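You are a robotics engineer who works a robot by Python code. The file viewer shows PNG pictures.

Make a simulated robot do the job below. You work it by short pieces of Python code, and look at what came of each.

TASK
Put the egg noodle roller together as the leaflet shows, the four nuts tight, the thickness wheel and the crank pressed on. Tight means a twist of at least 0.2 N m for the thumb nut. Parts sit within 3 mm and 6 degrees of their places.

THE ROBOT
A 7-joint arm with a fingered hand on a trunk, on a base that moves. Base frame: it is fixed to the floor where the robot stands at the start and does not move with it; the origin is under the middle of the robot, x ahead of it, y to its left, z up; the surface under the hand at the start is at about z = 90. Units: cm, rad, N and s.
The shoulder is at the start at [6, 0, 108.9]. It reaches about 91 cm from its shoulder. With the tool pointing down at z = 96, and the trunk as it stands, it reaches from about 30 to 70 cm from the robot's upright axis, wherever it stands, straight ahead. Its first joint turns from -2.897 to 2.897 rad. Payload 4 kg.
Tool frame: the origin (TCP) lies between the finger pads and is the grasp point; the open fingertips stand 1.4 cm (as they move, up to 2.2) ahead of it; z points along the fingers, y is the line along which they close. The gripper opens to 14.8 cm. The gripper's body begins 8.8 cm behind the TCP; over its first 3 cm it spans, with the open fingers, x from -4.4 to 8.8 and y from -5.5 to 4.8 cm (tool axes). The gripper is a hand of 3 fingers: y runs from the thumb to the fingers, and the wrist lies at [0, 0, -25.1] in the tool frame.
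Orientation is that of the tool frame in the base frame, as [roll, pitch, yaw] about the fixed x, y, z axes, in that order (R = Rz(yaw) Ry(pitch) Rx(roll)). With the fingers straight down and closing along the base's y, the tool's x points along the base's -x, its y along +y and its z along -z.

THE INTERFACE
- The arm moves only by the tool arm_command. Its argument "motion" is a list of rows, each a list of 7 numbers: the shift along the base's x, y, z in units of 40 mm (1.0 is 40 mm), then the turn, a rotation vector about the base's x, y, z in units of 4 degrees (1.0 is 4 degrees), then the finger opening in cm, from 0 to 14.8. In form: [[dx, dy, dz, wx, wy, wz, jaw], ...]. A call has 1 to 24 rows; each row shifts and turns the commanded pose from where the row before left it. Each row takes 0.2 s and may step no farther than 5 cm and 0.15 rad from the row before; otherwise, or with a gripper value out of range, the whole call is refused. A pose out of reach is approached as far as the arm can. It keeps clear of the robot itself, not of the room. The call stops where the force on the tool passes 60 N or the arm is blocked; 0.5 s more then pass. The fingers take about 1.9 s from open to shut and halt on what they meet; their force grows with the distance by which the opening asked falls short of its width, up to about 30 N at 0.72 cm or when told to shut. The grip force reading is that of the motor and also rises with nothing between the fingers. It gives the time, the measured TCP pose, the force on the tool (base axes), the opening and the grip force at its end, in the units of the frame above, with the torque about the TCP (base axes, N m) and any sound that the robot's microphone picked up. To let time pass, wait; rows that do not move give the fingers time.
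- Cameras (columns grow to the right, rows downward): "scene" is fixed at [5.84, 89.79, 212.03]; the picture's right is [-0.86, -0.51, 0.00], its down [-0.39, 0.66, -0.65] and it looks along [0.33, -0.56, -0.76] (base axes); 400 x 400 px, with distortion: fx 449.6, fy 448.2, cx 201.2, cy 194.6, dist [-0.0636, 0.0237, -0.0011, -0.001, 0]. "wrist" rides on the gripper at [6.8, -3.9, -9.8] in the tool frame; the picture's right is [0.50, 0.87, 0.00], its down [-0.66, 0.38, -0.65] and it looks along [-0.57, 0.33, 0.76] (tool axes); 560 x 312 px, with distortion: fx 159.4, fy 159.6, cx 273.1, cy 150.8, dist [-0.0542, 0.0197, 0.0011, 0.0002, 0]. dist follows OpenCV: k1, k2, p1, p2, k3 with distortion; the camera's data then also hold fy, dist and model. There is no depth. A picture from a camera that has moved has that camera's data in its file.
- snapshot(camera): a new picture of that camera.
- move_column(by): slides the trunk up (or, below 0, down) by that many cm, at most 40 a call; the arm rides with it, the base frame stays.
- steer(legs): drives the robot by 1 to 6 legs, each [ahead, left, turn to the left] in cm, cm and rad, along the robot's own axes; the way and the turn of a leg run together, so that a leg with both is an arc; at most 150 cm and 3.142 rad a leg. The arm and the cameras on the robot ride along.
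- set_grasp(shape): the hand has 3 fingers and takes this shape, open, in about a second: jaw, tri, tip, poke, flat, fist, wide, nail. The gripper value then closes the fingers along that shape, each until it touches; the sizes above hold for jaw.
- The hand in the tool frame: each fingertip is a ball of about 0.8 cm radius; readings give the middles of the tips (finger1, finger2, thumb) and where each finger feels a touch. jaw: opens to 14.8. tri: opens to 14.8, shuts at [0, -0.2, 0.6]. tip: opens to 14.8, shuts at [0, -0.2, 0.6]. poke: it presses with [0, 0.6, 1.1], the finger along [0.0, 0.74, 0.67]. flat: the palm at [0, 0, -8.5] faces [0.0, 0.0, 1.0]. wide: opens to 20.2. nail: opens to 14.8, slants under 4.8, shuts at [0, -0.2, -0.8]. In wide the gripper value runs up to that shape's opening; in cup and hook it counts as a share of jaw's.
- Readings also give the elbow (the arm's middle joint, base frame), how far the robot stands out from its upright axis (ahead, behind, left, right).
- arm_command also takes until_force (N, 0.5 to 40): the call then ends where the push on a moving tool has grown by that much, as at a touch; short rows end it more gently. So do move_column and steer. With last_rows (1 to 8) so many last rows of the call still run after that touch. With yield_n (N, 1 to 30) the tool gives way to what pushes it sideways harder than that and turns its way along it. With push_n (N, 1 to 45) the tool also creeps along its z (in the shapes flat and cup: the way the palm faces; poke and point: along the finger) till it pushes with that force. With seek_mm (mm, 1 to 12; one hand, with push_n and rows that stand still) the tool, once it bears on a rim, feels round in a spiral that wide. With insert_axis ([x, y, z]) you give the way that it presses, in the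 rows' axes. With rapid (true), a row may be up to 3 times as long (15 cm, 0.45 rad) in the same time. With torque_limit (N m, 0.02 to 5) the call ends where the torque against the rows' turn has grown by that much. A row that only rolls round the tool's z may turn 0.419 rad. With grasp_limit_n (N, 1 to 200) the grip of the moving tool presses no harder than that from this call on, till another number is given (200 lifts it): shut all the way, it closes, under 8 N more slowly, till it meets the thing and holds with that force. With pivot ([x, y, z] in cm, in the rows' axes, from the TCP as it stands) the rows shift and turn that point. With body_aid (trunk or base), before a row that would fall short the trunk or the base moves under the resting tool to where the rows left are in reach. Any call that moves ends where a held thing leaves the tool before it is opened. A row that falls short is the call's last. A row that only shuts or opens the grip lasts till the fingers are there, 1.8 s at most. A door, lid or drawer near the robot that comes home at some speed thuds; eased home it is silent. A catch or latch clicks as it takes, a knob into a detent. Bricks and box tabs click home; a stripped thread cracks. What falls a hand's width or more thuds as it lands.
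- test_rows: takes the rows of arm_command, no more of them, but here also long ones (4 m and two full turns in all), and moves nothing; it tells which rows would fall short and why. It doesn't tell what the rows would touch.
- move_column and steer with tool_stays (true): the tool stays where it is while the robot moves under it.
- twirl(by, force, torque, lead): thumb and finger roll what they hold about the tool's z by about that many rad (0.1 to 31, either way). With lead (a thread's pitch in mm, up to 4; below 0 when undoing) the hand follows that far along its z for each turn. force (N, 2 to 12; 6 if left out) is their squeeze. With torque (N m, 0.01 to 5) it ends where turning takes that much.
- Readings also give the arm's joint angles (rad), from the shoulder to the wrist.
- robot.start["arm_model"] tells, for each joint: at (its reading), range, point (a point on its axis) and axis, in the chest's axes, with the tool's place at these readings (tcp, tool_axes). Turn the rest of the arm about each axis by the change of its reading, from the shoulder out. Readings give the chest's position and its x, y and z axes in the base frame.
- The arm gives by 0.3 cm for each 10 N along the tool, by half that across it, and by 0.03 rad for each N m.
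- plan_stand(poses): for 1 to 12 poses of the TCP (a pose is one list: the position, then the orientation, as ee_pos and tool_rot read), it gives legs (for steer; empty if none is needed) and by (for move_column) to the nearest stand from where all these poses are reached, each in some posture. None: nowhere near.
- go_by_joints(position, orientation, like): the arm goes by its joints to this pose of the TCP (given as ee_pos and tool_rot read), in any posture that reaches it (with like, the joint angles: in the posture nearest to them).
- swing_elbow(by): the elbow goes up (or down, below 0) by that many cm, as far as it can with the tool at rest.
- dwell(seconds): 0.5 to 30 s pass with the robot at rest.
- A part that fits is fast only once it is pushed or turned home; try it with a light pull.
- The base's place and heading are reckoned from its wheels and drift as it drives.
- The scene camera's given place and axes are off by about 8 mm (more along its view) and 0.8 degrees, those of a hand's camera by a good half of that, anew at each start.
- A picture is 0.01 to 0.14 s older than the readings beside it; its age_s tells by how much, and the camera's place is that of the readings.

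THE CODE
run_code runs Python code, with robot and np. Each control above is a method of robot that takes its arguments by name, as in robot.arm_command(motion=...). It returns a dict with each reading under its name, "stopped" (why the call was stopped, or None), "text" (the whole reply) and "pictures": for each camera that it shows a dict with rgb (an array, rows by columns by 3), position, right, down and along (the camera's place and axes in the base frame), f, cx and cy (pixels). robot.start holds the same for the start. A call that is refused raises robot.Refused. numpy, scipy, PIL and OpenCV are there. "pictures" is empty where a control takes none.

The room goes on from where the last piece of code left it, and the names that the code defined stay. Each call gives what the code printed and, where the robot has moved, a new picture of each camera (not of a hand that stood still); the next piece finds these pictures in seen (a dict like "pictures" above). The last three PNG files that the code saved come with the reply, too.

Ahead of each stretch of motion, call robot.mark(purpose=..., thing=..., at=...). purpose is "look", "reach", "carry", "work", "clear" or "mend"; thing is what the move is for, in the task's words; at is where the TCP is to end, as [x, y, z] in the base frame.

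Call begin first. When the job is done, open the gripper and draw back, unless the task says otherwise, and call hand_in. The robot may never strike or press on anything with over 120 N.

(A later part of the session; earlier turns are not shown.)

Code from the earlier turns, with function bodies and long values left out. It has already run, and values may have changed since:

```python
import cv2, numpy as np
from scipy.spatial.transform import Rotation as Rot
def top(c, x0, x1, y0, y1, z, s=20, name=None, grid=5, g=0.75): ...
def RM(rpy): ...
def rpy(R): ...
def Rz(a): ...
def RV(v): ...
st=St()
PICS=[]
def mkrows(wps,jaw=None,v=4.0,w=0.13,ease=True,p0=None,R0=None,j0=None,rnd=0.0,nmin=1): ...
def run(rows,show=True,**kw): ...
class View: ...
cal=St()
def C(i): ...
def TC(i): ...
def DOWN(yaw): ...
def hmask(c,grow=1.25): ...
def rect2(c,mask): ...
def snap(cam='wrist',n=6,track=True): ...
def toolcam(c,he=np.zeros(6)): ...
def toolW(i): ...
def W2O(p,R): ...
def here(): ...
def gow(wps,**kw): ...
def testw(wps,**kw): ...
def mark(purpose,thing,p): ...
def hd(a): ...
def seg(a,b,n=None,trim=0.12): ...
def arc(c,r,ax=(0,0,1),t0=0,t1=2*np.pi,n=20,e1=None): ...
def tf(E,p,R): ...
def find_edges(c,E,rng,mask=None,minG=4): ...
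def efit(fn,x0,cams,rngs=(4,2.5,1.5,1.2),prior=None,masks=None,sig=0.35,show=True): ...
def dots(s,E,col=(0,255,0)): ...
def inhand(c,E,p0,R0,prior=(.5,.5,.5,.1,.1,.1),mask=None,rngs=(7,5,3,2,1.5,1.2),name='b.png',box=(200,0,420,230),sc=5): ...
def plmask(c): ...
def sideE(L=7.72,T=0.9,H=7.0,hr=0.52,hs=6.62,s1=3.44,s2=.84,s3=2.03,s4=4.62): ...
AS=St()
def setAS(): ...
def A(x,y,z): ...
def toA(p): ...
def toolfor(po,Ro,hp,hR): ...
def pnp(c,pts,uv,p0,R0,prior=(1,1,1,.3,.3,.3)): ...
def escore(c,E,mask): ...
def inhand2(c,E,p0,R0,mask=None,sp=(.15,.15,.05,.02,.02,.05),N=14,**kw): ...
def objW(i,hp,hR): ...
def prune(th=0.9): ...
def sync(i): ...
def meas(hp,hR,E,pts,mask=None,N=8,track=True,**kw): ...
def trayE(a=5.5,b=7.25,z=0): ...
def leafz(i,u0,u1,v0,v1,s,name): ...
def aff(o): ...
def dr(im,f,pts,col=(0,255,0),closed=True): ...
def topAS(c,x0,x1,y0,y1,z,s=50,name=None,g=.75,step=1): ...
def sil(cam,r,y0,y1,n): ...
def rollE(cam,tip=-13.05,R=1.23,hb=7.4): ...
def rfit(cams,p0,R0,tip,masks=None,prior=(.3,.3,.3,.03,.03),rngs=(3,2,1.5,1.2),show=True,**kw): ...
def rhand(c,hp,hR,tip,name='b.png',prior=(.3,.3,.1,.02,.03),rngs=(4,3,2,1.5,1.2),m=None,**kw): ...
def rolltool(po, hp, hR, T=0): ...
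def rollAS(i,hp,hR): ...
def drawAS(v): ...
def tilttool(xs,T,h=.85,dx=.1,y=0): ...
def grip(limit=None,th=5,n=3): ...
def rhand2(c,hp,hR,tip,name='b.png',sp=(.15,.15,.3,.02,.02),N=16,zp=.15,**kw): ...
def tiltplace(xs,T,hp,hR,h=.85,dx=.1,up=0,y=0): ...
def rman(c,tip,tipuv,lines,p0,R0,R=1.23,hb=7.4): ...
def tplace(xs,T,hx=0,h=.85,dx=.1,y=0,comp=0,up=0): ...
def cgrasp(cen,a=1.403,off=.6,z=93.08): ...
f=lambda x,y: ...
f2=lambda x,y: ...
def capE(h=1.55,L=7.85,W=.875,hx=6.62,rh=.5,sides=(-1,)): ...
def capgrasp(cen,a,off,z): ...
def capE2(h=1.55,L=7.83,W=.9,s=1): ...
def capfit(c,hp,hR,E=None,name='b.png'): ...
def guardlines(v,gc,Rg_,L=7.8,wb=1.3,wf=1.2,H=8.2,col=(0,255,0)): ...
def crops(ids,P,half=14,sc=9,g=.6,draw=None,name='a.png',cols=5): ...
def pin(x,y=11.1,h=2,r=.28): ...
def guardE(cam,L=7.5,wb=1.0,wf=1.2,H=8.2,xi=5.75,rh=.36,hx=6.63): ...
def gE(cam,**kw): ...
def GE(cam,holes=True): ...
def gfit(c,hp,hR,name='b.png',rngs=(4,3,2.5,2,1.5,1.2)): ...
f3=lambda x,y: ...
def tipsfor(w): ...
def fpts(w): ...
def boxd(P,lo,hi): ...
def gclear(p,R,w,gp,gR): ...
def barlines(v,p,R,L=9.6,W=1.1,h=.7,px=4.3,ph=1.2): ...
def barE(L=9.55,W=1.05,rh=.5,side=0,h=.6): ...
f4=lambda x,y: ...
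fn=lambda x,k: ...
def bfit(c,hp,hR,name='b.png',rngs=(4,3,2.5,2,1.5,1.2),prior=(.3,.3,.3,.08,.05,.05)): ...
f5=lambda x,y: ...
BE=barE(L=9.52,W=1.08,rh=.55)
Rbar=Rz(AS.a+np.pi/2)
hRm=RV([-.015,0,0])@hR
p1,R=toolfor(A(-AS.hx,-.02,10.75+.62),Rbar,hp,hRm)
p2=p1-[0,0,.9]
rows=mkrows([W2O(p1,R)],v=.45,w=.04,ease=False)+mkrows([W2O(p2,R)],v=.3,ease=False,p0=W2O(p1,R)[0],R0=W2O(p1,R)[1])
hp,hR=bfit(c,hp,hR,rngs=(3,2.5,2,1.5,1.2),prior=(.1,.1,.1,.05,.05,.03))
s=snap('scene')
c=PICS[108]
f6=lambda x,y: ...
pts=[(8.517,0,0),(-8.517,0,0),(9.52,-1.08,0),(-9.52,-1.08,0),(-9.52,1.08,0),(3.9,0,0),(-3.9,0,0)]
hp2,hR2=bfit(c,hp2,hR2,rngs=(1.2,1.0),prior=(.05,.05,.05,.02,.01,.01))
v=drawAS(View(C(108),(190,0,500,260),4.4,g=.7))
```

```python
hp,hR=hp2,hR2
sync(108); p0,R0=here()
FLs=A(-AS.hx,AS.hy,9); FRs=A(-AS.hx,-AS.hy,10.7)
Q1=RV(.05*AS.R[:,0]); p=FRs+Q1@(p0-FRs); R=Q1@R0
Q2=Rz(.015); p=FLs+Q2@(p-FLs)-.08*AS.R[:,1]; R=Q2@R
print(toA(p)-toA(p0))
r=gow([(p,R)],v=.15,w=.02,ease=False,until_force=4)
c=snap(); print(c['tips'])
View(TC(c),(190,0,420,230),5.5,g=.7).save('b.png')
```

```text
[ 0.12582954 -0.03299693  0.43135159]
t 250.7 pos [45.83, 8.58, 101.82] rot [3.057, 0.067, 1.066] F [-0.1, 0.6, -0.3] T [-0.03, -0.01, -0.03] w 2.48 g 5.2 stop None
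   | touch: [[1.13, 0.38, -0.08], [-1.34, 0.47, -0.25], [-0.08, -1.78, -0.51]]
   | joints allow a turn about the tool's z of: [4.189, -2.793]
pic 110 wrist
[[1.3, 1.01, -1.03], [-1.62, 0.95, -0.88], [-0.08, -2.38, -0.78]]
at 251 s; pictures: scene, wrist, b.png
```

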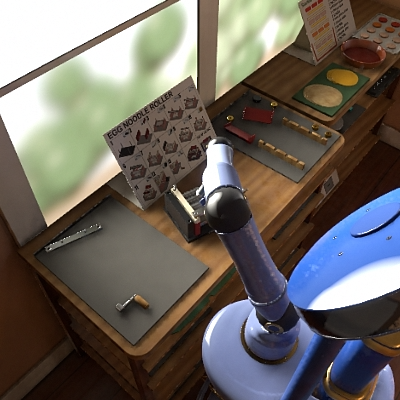

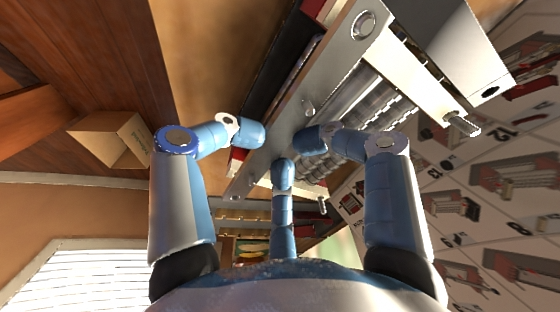

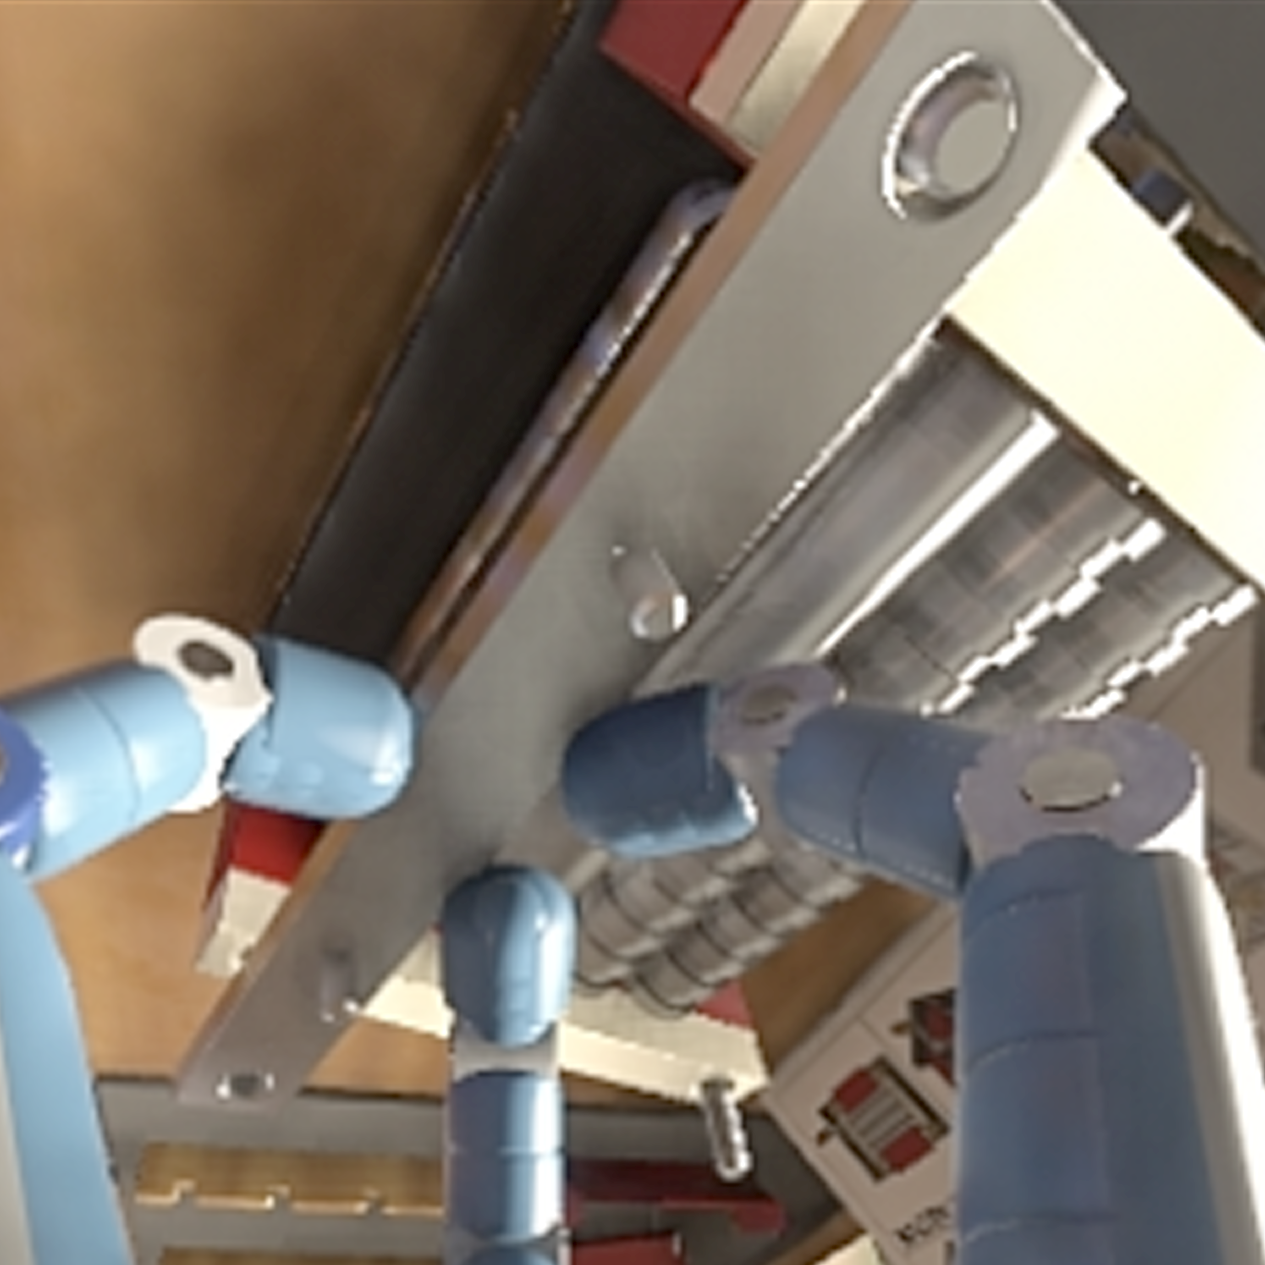

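```python
hp,hR=bfit(c,hp,hR,rngs=(2,1.5,1.2,1.0),prior=(.08,.08,.08,.03,.02,.02))
v=View(C(110),(205,165,265,225),16,g=.7); v.circ(A(-AS.hx,-AS.hy,10.6),.4,col=(0,255,255)); v.circ(A(-AS.hx,-AS.hy,8.2),.4,col=(0,255,255)); v.save('a.png')
```

```text
fit [-0.0805 -0.0058  0.0294  0.0373  0.0056  0.0059] sd [0.012 0.009 0.021 0.007 0.003 0.001] n 134 med px 0.24
inhand [-0.096 -0.618 -0.537] [-2.948  0.006 -0.001]
[array([-6.58,  8.45,  9.56]), array([-6.7 , -8.55, 10.59])]
at 251 s; pictures: b.png, a.png
```

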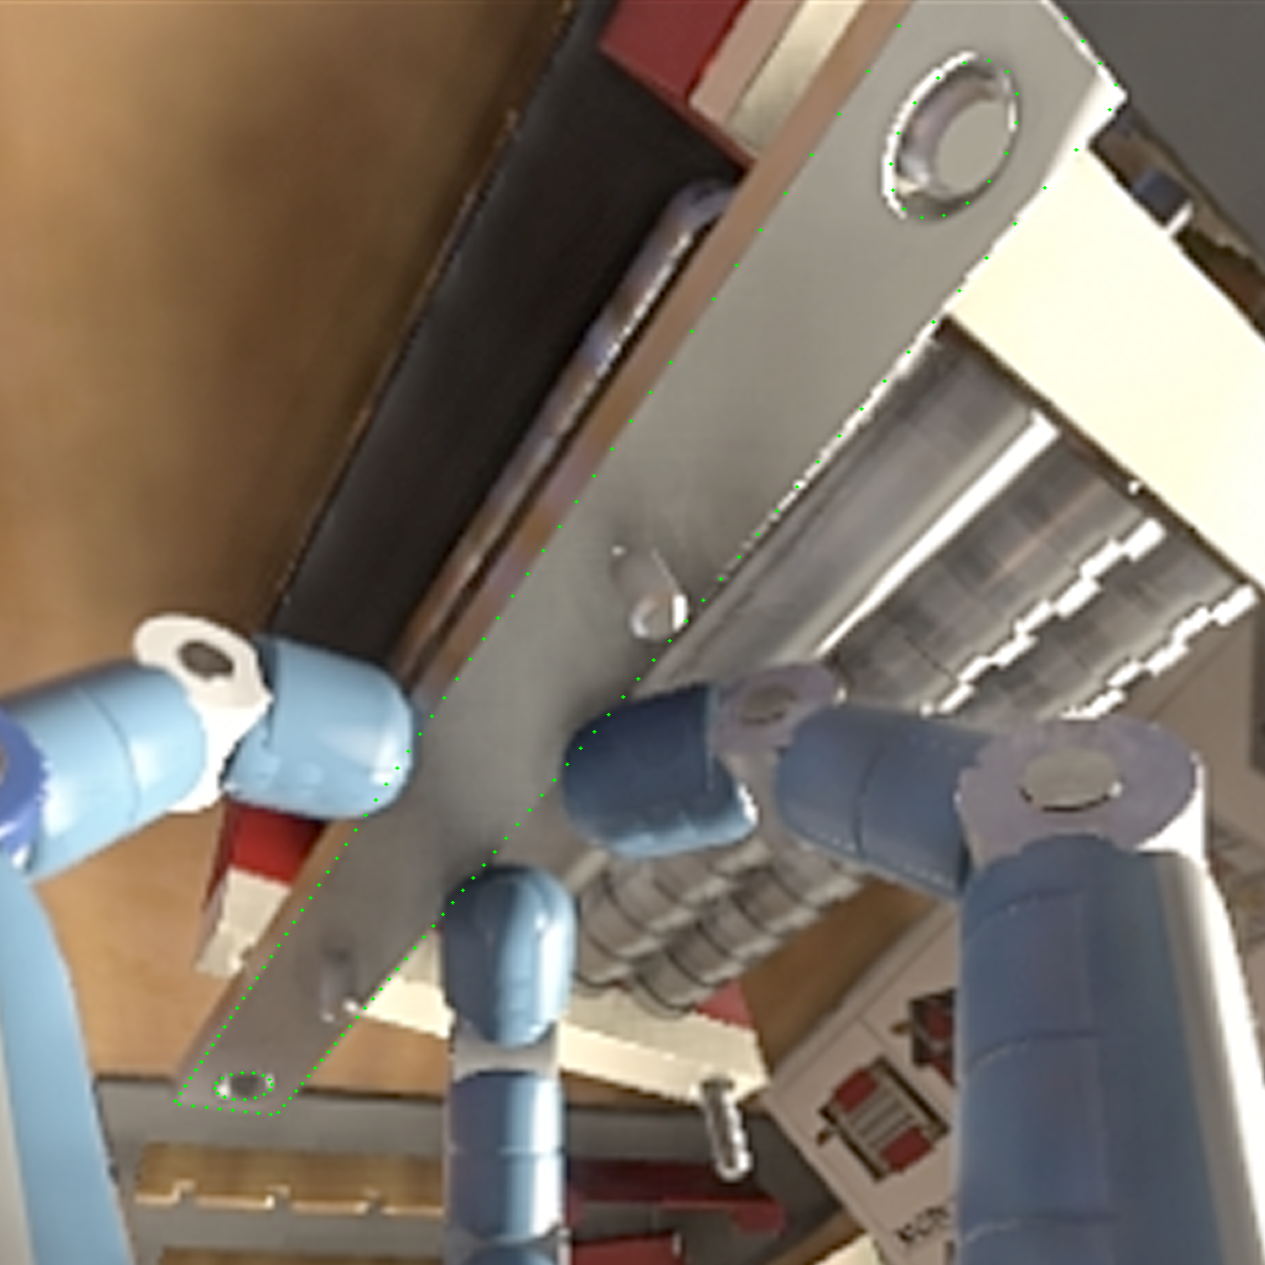

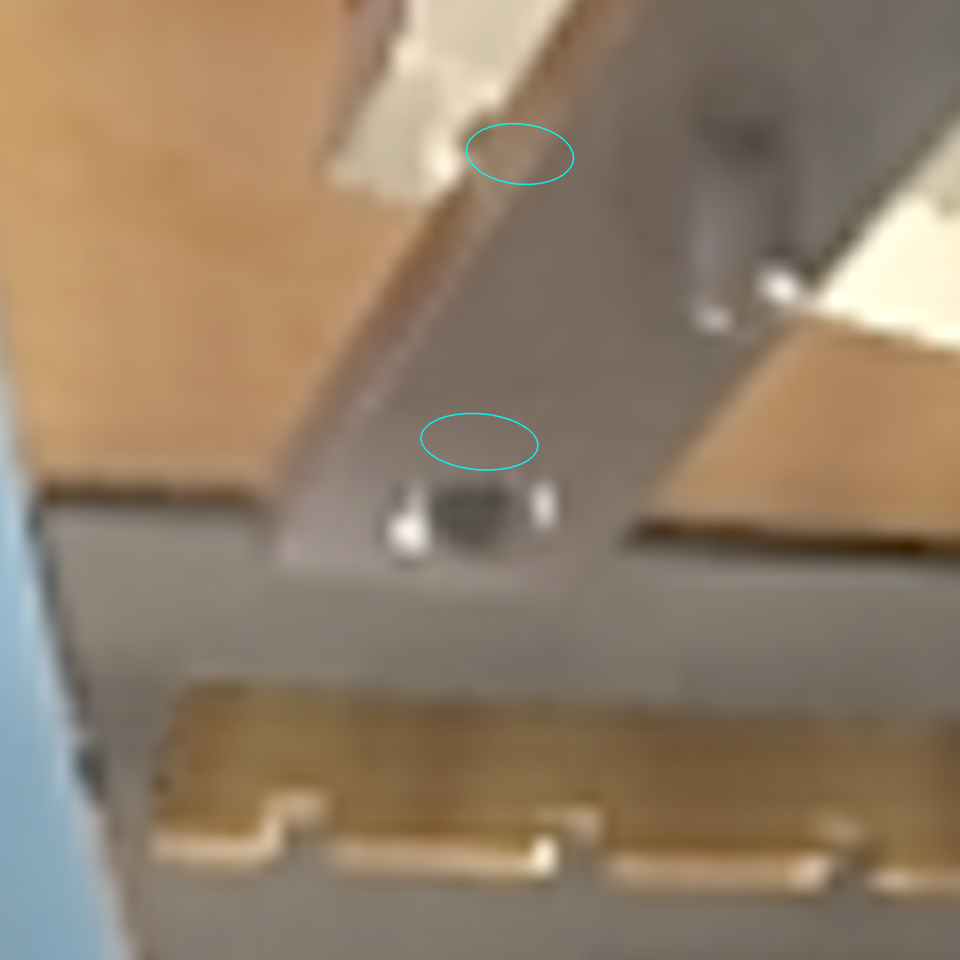

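```python
sync(110); p0,R0=here()
po,Ro=objW(110,hp,hR); print(rpy(AS.R.T@Ro))
p,R=toolfor(A(-AS.hx+.02,-.02,9.5+.62),Rbar,hp,RV([-.05,0,0])@hR)
print(toA(p)-toA(p0))
r=gow([(p,R)],v=.2,w=.025,ease=False,until_force=4)
c=snap(); print(c['tips'])
hp,hR=bfit(c,hp,hR,rngs=(2.5,2,1.5,1.2,1.0),prior=(.08,.08,.08,.03,.02,.02))
```

```text
[0.10726392 0.06048343 1.56360044]
[-0.00661537  0.02985801 -0.50500348]
t 251.9 pos [45.75, 8.51, 101.34] rot [2.998, 0.008, 1.07] F [-0.4, -0.3, -1.5] T [-0.01, 0.0, -0.02] w 2.47 g 5.3 stop None
   | touch: [[0.97, 0.38, -0.05], [-1.35, 0.43, -0.17], [0.07, -1.82, -0.49]]
   | joints allow a turn about the tool's z of: [4.189, -2.618]
pic 111 wrist
[[1.3, 1.01, -1.03], [-1.62, 0.95, -0.88], [-0.08, -2.38, -0.78]]
fit [-0.0196 -0.0016 -0.0174 -0.0431  0.0061  0.0052] sd [0.012 0.009 0.021 0.008 0.003 0.001] n 131 med px 0.23
inhand [-0.116 -0.619 -0.554] [-2.991  0.012  0.004]
[array([-6.56,  8.56,  9.58]), array([-6.64, -8.47,  9.47])]
at 252 s; pictures: scene, wrist, b.png
```

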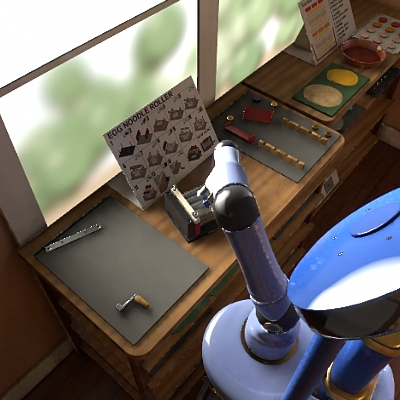

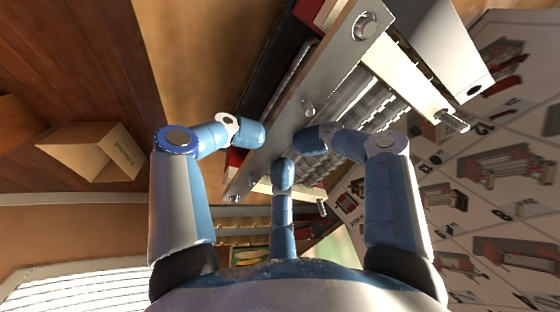

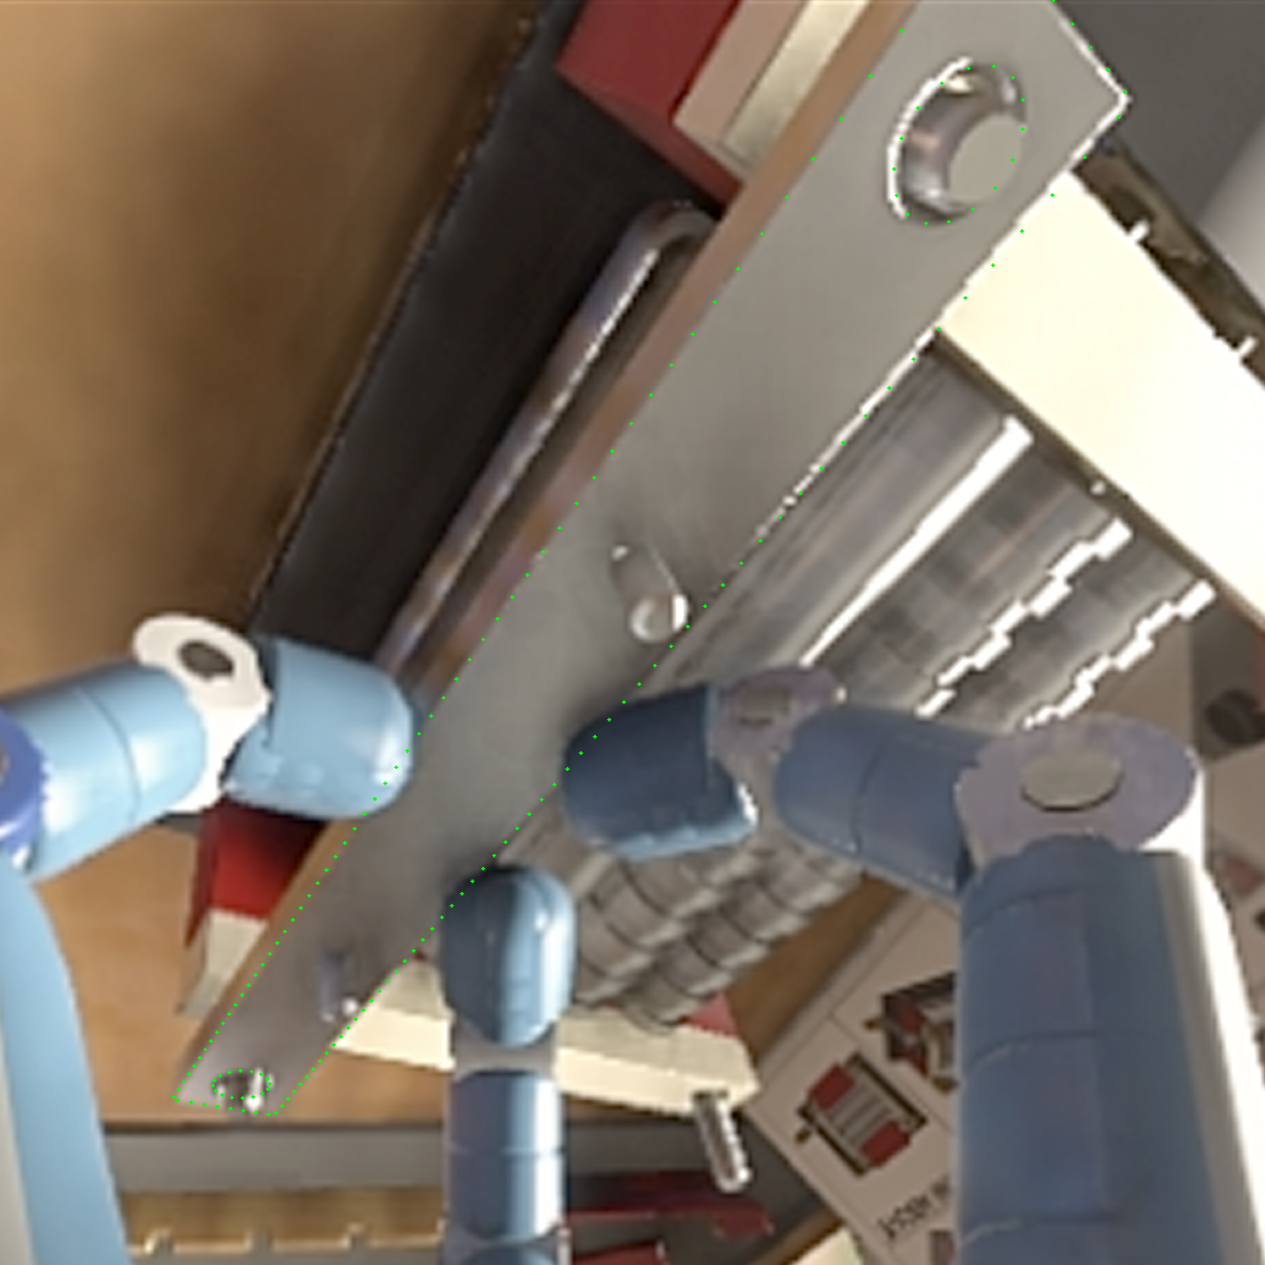

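```python
mark('carry','tie bar',here()[0]-[0,0,1.3])
p0,R0=here()
r=gow([(p0-[0,0,1.25],R0)],v=.45,ease=False,until_force=4)
mark('clear','tie bar',here()[0]+[0,0,5])
r=run([[0]*6+[3.4],[0]*6+[4.2]])
c=snap(); cc=C(c['id'])
fn=lambda x,k:tf(BE,x[:3],Rz(x[3]))
x=efit(fn,np.r_[A(-AS.hx,0,8.85),AS.a+np.pi/2],[cc],masks=[hmask(c)],prior=(.2,.2,.3,.02),rngs=(2.5,2,1.5,1.2)); print(toA(x[:3]))
View(cc,(190,0,420,230),5.5,g=.7).dots(fn(x,0)).save('b.png')
```

```text
t 252.8 pos [45.85, 8.56, 100.14] rot [2.997, 0.01, 1.07] F [-1.1, -0.5, 1.7] T [0.01, -0.02, 0.03] w 2.48 g 4.9 stop None
   | touch: [[1.07, 0.35, -0.19], [-1.41, 0.42, -0.16], [0.0, -1.77, -0.55]]
   | joints allow a turn about the tool's z of: [4.189, -2.618]
t 254.4 pos [45.81, 8.56, 100.07] rot [2.996, 0.009, 1.071] F [-0.4, 0.6, 0.6] T [-0.01, -0.01, 0.01] w 4.09 g 0.0 stop None
   | mean force: [-0.17, 0.1, 0.51]
   | joints allow a turn about the tool's z of: [4.189, -2.618]
pic 112 wrist
fit [ 44.6095   8.6917 100.6894   1.0744] sd [0.007 0.004 0.011 0.001] n 130 med px 0.24
[-6.57991559 -0.10160276  9.0135206 ]
at 254 s; pictures: scene, wrist, b.png
```

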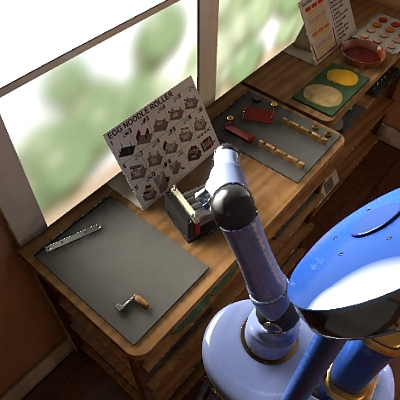

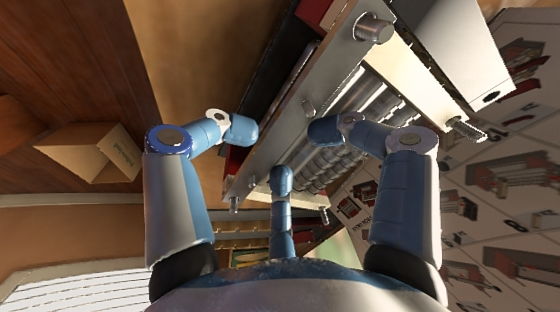

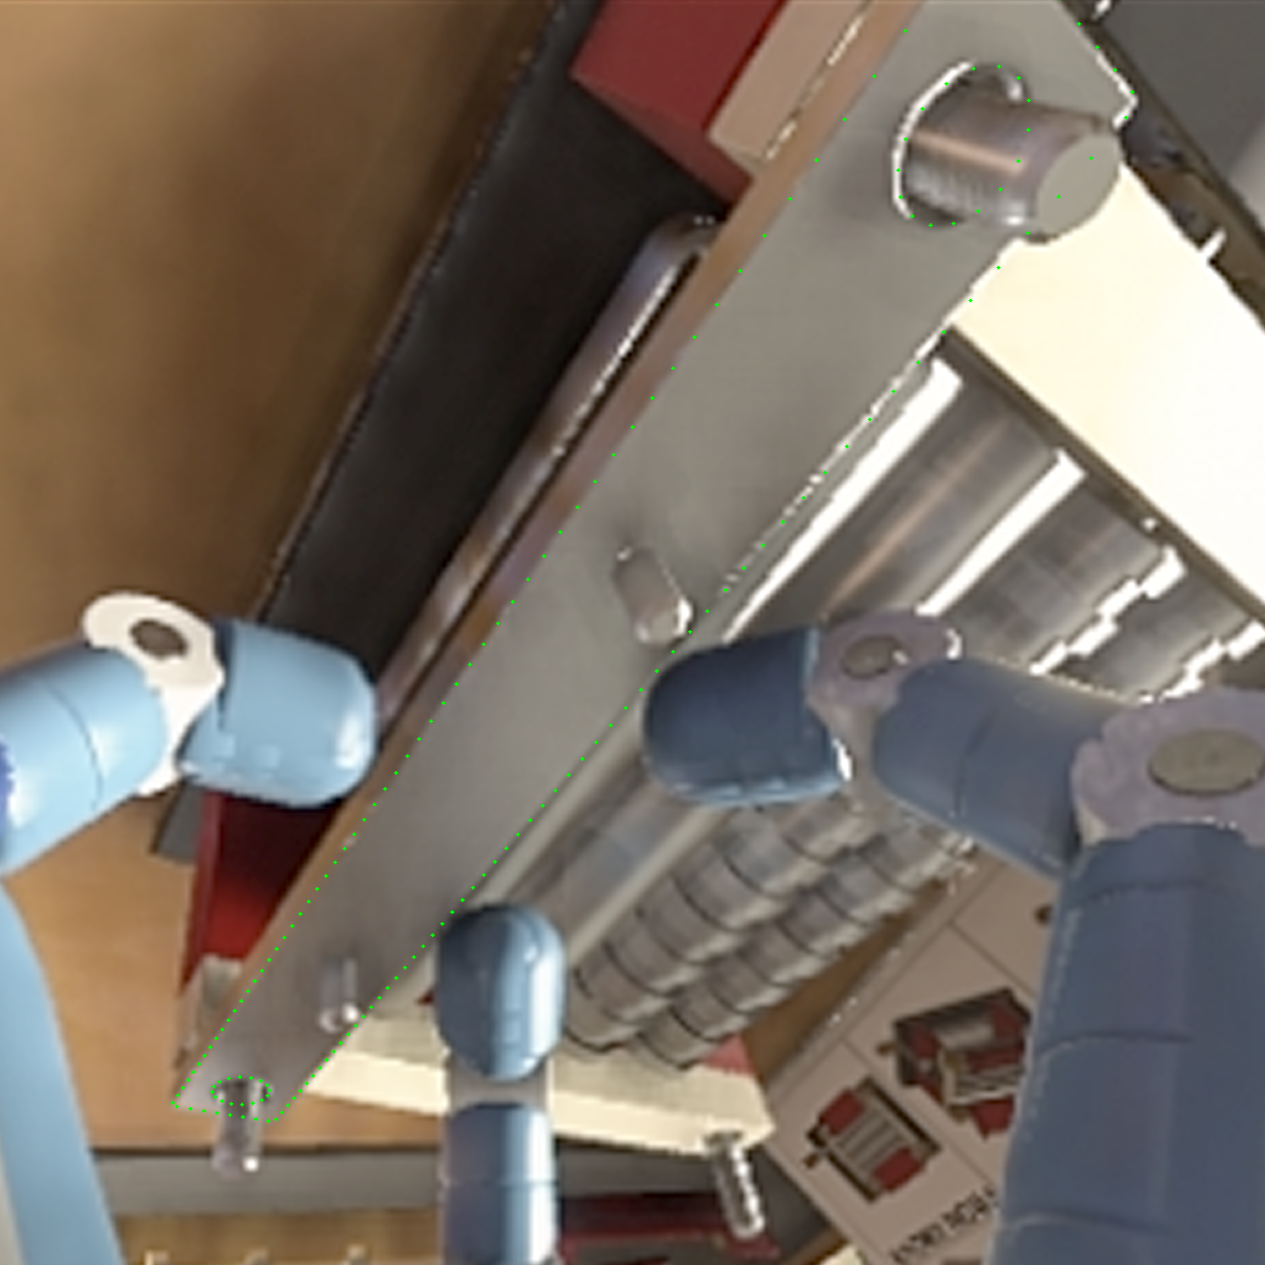

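```python
sync(112)
t1=(cal.X['t1l']+cal.X['t1r'])/2; d=cal.X['t1l']-cal.X['t1r']; a1=np.arctan2(d[1],d[0]); print(t1,a1,np.linalg.norm(d))
p0,R0=here()
for yaw in(a1,a1-np.pi):
    Rg=DOWN(yaw); pg=t1+.74*Rg[:,1]; pg[2]=90.8
    print('yaw',yaw)
    testw([(p0+[0,0,6],R0),(pg+[-10,0,12],DOWN((yaw+1.07)/2)),(pg+[-6,0,6],Rg),(pg,Rg)])
    q,Q=W2O(pg,Rg); print(robot.plan_stand(poses=[list(q)+list(rpy(Q))])['text'])
am=robot.start['arm_model']; print(am)
```

```text
[81.72678557 37.9311268  91.55763471] 1.059445495909574 17.13740515003741
yaw 1.059445495909574
would fall short: row 3 (row 3: the arm is stretched; short by 4.7 cm and 0.0 rad; no clear posture reaches the last pose from here; it does with the base 10.0 cm ahead and 0.0 to the left; it does with the tool turned by [0.14, -0.506, 0.0] rad about the base axes; with body_aid the robot looks for a place from which the rows are in reach)
fingertips at the last pose, as now bent (base frame): [[85.5, 39.0, 91.6], [83.0, 34.6, 91.6], [80.5, 38.9, 91.6]]
legs: [[60.0, 45.0, 0.0]]
by: 0.0
yaw -2.082147157680219
would fall short: row 6 (row 6: joint 7 at its end (1 is at the shoulder); short by 7.6 cm and 0.314 rad; no clear posture reaches the last pose from here; it does with the base 10.0 cm ahead and 0.0 to the left; it does with the tool turned by [-0.262, -0.454, 0.0] rad about the base axes; with body_aid the robot looks for a place from which the rows are in reach)
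fingertips at the last pose, as now bent (base frame): [[79.3, 36.7, 91.6], [81.8, 41.1, 91.6], [84.3, 36.8, 91.6]]
legs: [[60.0, 45.0, 0.0]]
by: 0.0
{'at': [-0.09407, -0.29409, -0.75974, 1.82422, -0.20106, 1.53414, -2.20714], 'range': [[-2.86234, 2.86234], [-1.46608, 2.05949], [-2.56563, 2.56563], [0.03491, 2.56563], [-2.86234, 2.86234], [-2.00713, 2.00713], [-3.00197, 3.00197]], 'point': [[6.0, 0.0, -16.17], [6.0, 0.0, 0.02], [3.09, -0.28, 9.68], [-0.95, -3.19, 33.0], [7.04, -10.0, 36.2], [24.72, -23.06, 35.39], [24.72, -23.06, 28.39]], 'axis': [[0.0, 0.0, -1.0], [-0.094, 0.9956, 0.0], [-0.2885, -0.0273, 0.9571], [0.5882, 0.7837, 0.1996], [0.8037, -0.5939, -0.0366], [0.5943, 0.8043, 0.0001], [0.0001, 0.0, -1.0]], 'slides': [False, False, False, False, False, False, False], 'tcp': [24.72, -23.05, 10.33], 'tool_axes': [[-1.0, 0.0, -0.0001], [0.0, 1.0, 0.0], [0.0001, 0.0, -1.0]]}
at 254 s; pictures: scene, wrist
```

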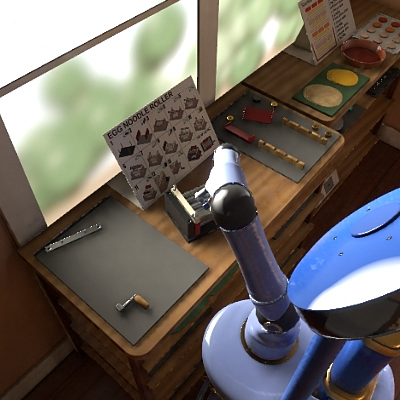

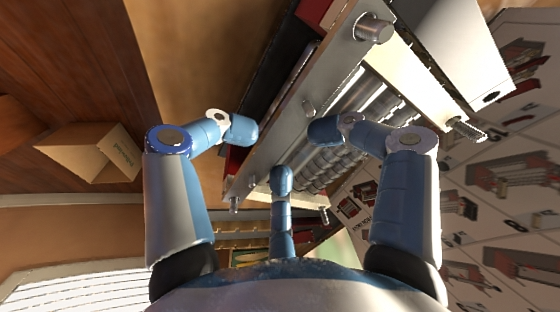

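```python
def tiltR(R,th,az=0): return RV(-th*np.array([-np.sin(az),np.cos(az),0]))@R
def reach(p,R):
    q,Q=W2O(p,R); return robot.test_rows(motion=[list((q-st.p)/4)+list(Rot.from_matrix(Q@st.R.T).as_rotvec()/np.radians(4))+[4.2]])['text'].split('\n')[0][:110]
for s_ in(-6.2,-7):
  for th in(.0,.05,.07,.09):
    Rg=tiltR(DOWN(a1),th,-.08); pg=t1+s_*hd(a1)+.74*DOWN(a1)[:,1]; pg[2]=90.8
    print(s_,th,Rg[:,2].round(2),reach(pg,Rg),'|',reach(pg+[-1.5,0,4],Rg))
for dx in(4,5,6,7):
    pg=t1+.74*DOWN(a1)[:,1]-[dx,0,0]; pg[2]=90.8; print(dx,reach(pg,DOWN(a1)),'|',reach(pg+[0,0,2.5],DOWN(a1)))
```

```text
-6.2 0.0 [ 0. -0. -1.] would fall short: row 1 (row 1: the arm is stretched; short by 0.5 cm and 0.0 rad; the last pose is in reach w | every row is in reach
-6.2 0.05 [ 0.05 -0.   -1.  ] every row is in reach | every row is in reach
-6.2 0.07 [ 0.07 -0.01 -1.  ] every row is in reach | every row is in reach
-6.2 0.09 [ 0.09 -0.01 -1.  ] every row is in reach | every row is in reach
-7 0.0 [ 0. -0. -1.] every row is in reach | every row is in reach
-7 0.05 [ 0.05 -0.   -1.  ] every row is in reach | every row is in reach
-7 0.07 [ 0.07 -0.01 -1.  ] every row is in reach | every row is in reach
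-7 0.09 [ 0.09 -0.01 -1.  ] every row is in reach | every row is in reach
4 every row is in reach | every row is in reach
5 every row is in reach | every row is in reach
6 every row is in reach | every row is in reach
7 every row is in reach | every row is in reach
at 254 s; pictures: scene, wrist
```

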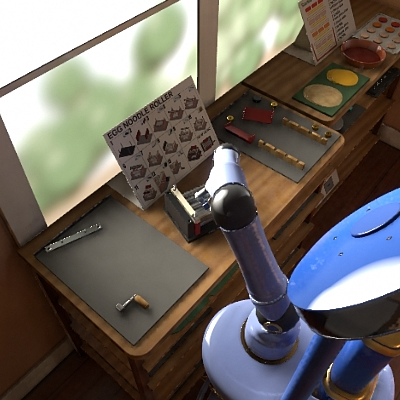

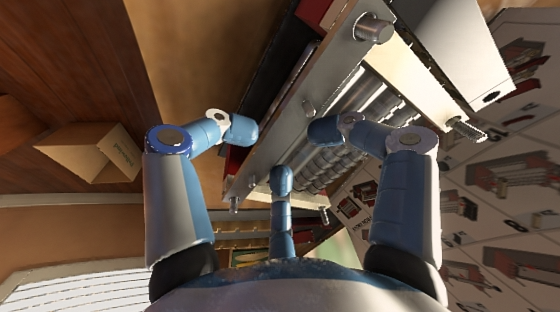

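```python
p0,R0=here()
Rg=tiltR(DOWN(a1),.04,-.08); pg=t1-6.2*hd(a1)+.74*DOWN(a1)[:,1]; pg[2]=90.8
wps=[(p0+[0,.5,5.5],RV(.5*Rot.from_matrix(DOWN(a1)@R0.T).as_rotvec())@R0,4.3),(np.array([66,29,104.]),Rg,4.6),(pg+[-1.2,0,4],Rg,4.7)]
testw(wps)
mark('reach','second tie bar',pg)
r=gow(wps,v=4.2,rnd=2.5)
c=snap(); cc=C(c['id']); print(c['tips'])
barlines(View(cc,(160,0,480,260),4.3,g=.7),t1,Rz(a1),9.52,1.08,.7,3.9,.95).save('a.png')
```

```text
every row is in reach
fingertips at the last pose, as now bent (base frame): [[81.2, 33.6, 95.7], [78.7, 29.2, 95.6], [76.2, 33.5, 95.5]]
t 257.6 pos [78.57, 32.07, 94.76] rot [3.103, -0.02, 1.057] F [0.0, 0.3, -0.4] T [-0.02, 0.03, 0.05] w 4.68 g 0.1 stop None
   | joints allow a turn about the tool's z of: [2.793, -3.316]
pic 113 wrist
[[2.73, 1.58, -0.78], [-2.7, 1.5, -0.78], [0.05, -3.09, -0.83]]
at 258 s; pictures: scene, wrist, a.png
```

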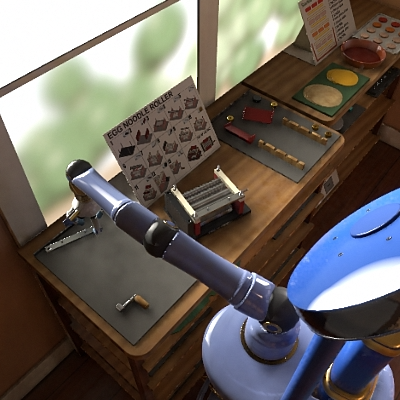

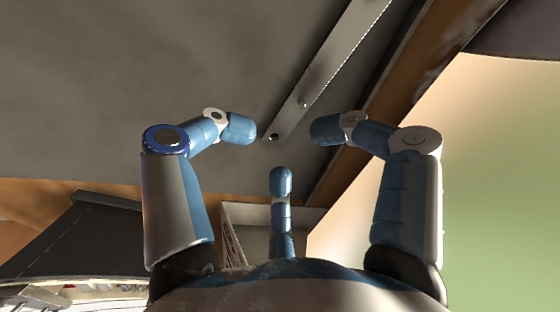

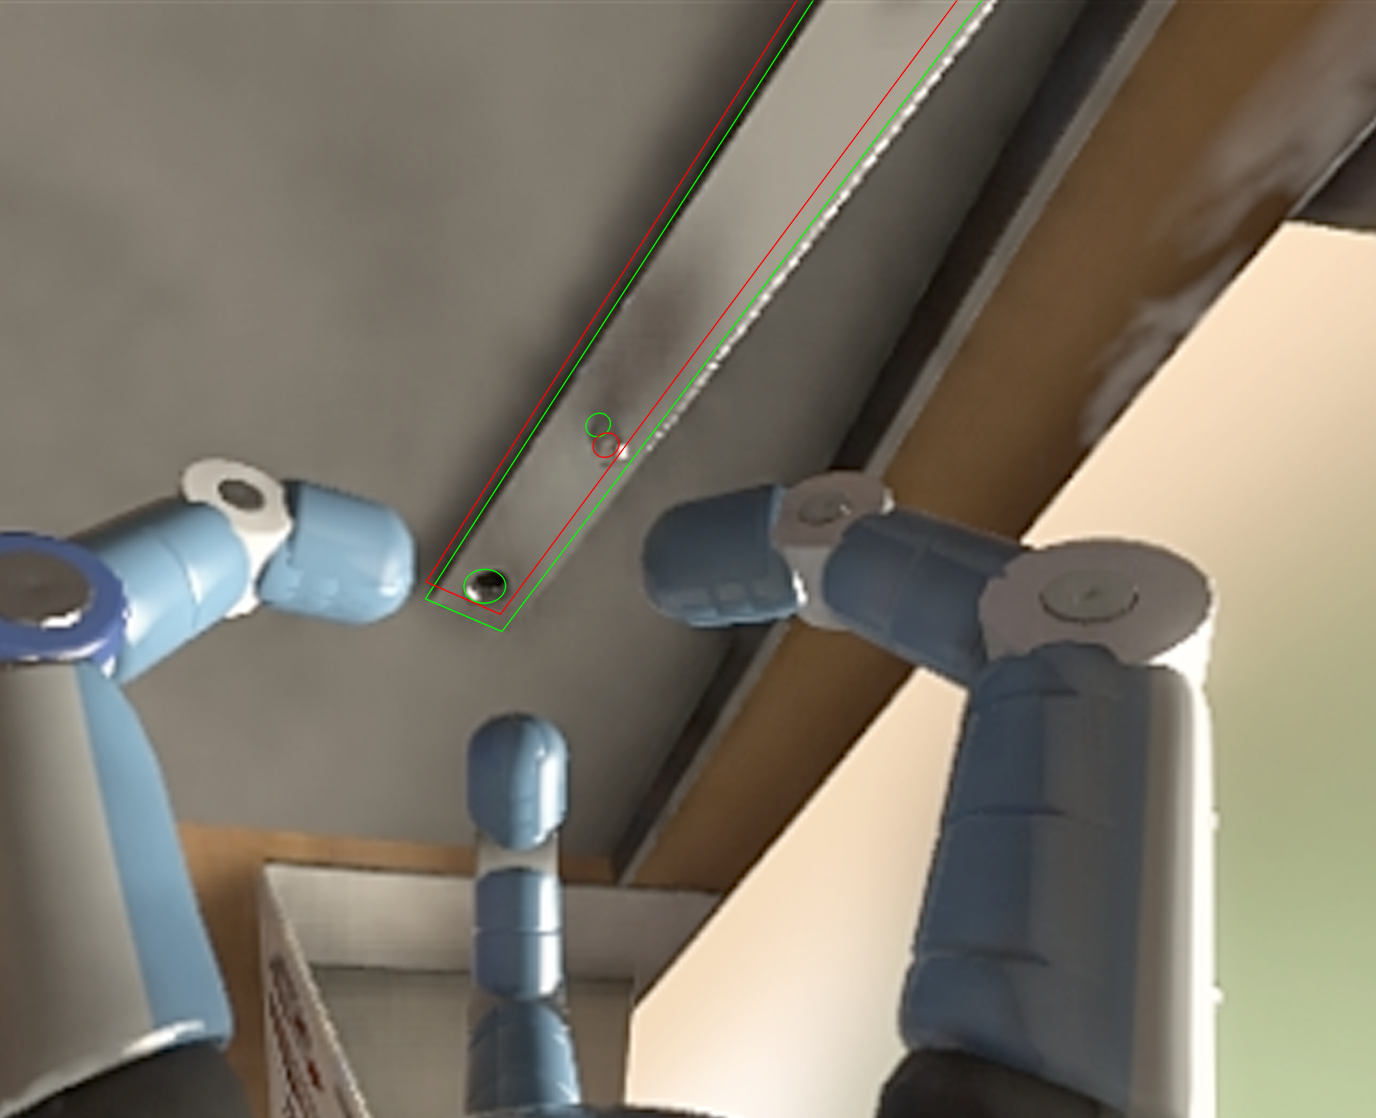

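```python
sync(113)
pg=t1-6.2*hd(a1)+.86*DOWN(a1)[:,1]; pg[2]=91.15
r=gow([(pg+[0,0,2],Rg,4.7),(pg,Rg,4.7)],v=1.6,until_force=4)
r=run([[0]*6+[4.3]]*4,push_n=2); print(r['fingertips'])
r=run([[0]*6+[0]]*3,push_n=2,grasp_limit_n=5); print(r['fingertips'])
c=snap()
View(C(c['id']),(160,0,480,260),4.3,g=.7).save('a.png')
```

```text
t 259.6 pos [80.15, 32.05, 91.17] rot [3.103, -0.021, 1.057] F [-0.2, -0.1, 0.4] T [-0.03, 0.03, 0.0] w 4.68 g 0.1 stop None
   | joints allow a turn about the tool's z of: [2.618, -3.316]
t 260.6 pos [80.08, 32.01, 90.83] rot [3.1, -0.022, 1.058] F [0.4, 0.5, 0.2] T [0.02, 0.0, 0.01] w 4.22 g 0.1 stop None
   | mean force: [-0.07, -0.15, -0.04]
   | touch: [-, -, [0.04, -3.03, 0.02]]
   | joints allow a turn about the tool's z of: [2.793, -3.316]
[[2.51, 1.43, -0.73], [-2.45, 1.55, -0.75], [0.02, -2.94, -0.76]]
t 262.5 pos [80.06, 31.99, 90.78] rot [3.102, -0.024, 1.059] F [-0.3, -0.6, 1.3] T [0.0, 0.05, 0.0] w 2.58 g 5.6 stop None
   | mean force: [-0.01, -0.1, 2.18]
   | touch: [[1.38, 0.27, -0.47], [-1.35, 0.35, -0.63], [-0.01, -2.07, -0.56]]
   | joints allow a turn about the tool's z of: [2.793, -3.316]
[[1.44, 1.04, -1.01], [-1.34, 1.0, -0.96], [-0.03, -2.38, -0.79]]
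pic 114 wrist
at 263 s; pictures: scene, wrist, a.png
```

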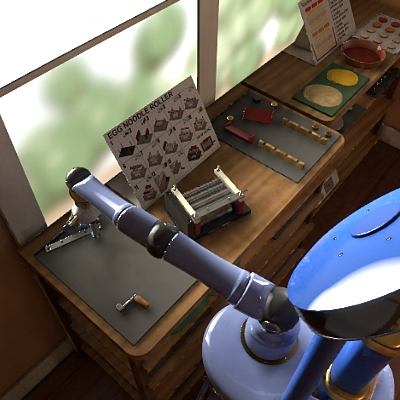

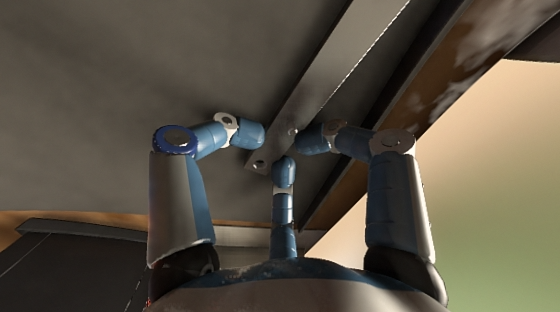

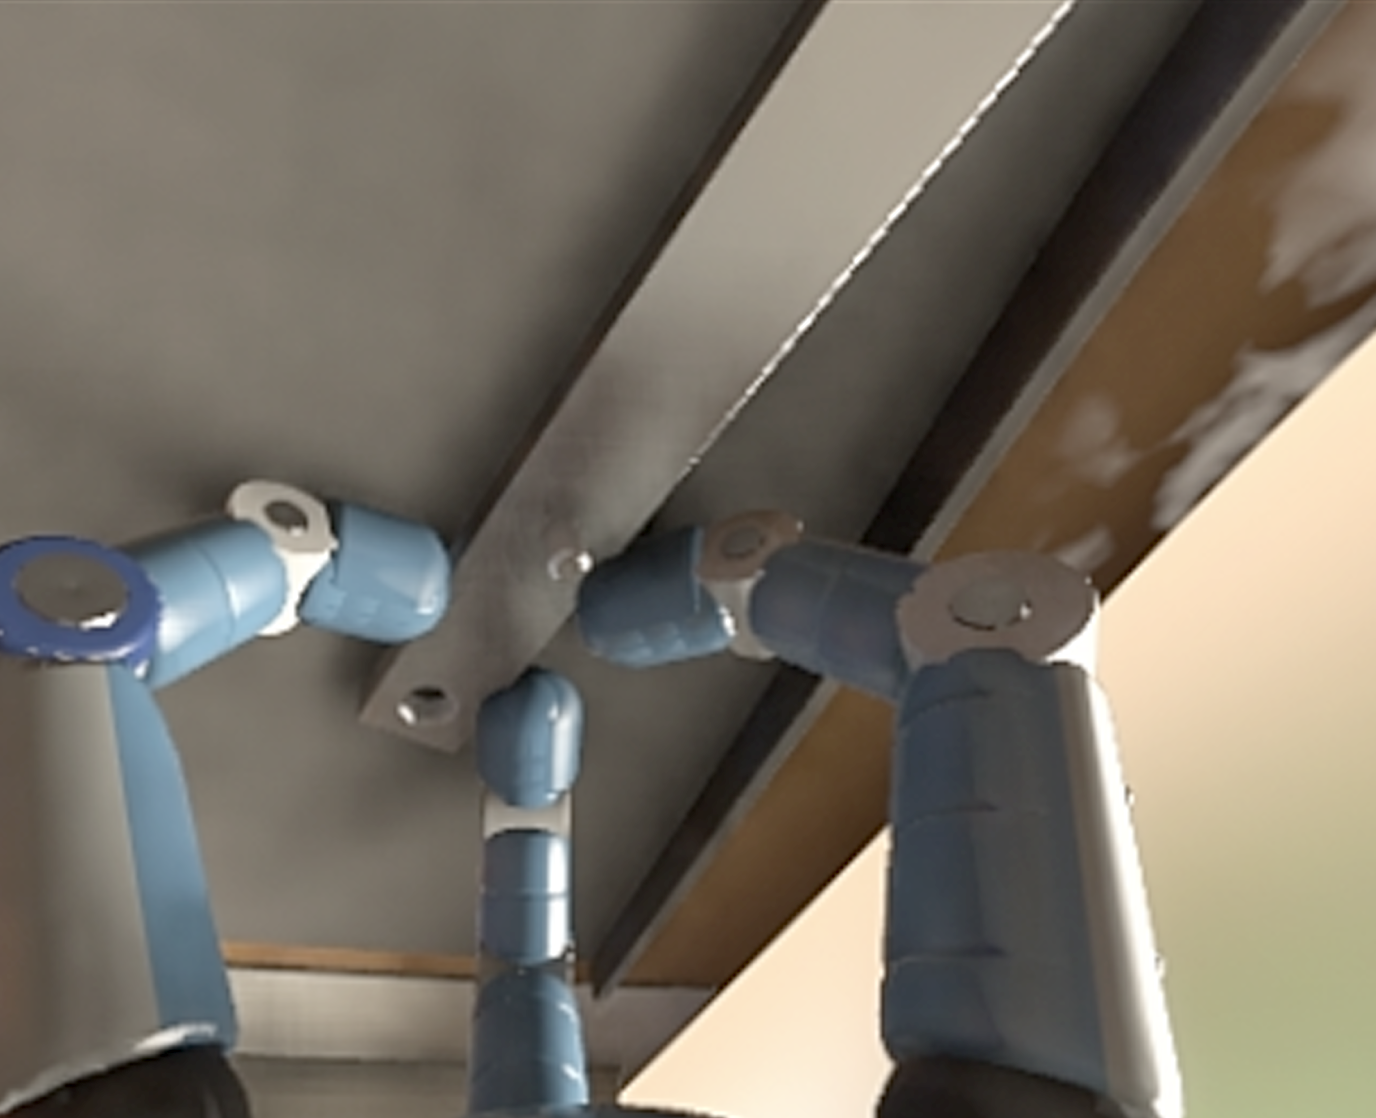

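```python
mark('work','second tie bar',here()[0]+[-7.5,-3,.2])
p0,R0=here()
r=gow([(p0+[-.3,-.1,.28],R0),(p0+[-7.5,-3,.25],DOWN(a1))],v=1.8)
c=snap(); print(c['tips'])
View(C(c['id']),(160,0,480,260),4.3,g=.7).save('a.png')
s=snap('scene'); top(C(s['id']),62,92,18,52,91.55,s=30,name='b.png',grid=2);
```

```text
t 264.3 pos [72.58, 28.99, 91.01] rot [3.139, 0.0, 1.058] F [0.6, -0.5, 0.2] T [0.0, 0.0, 0.0] w 2.39 g 5.3 stop None
   | touch: [[1.24, 0.28, -0.41], [-1.07, 0.31, -0.42], [-0.09, -1.99, -0.71]]
   | joints allow a turn about the tool's z of: [3.142, -3.665]
pic 115 wrist
[[1.41, 0.97, -1.0], [-1.23, 0.9, -0.96], [-0.03, -2.38, -0.79]]
pic 116 scene
at 264 s; pictures: scene, wrist, a.png, b.png
```

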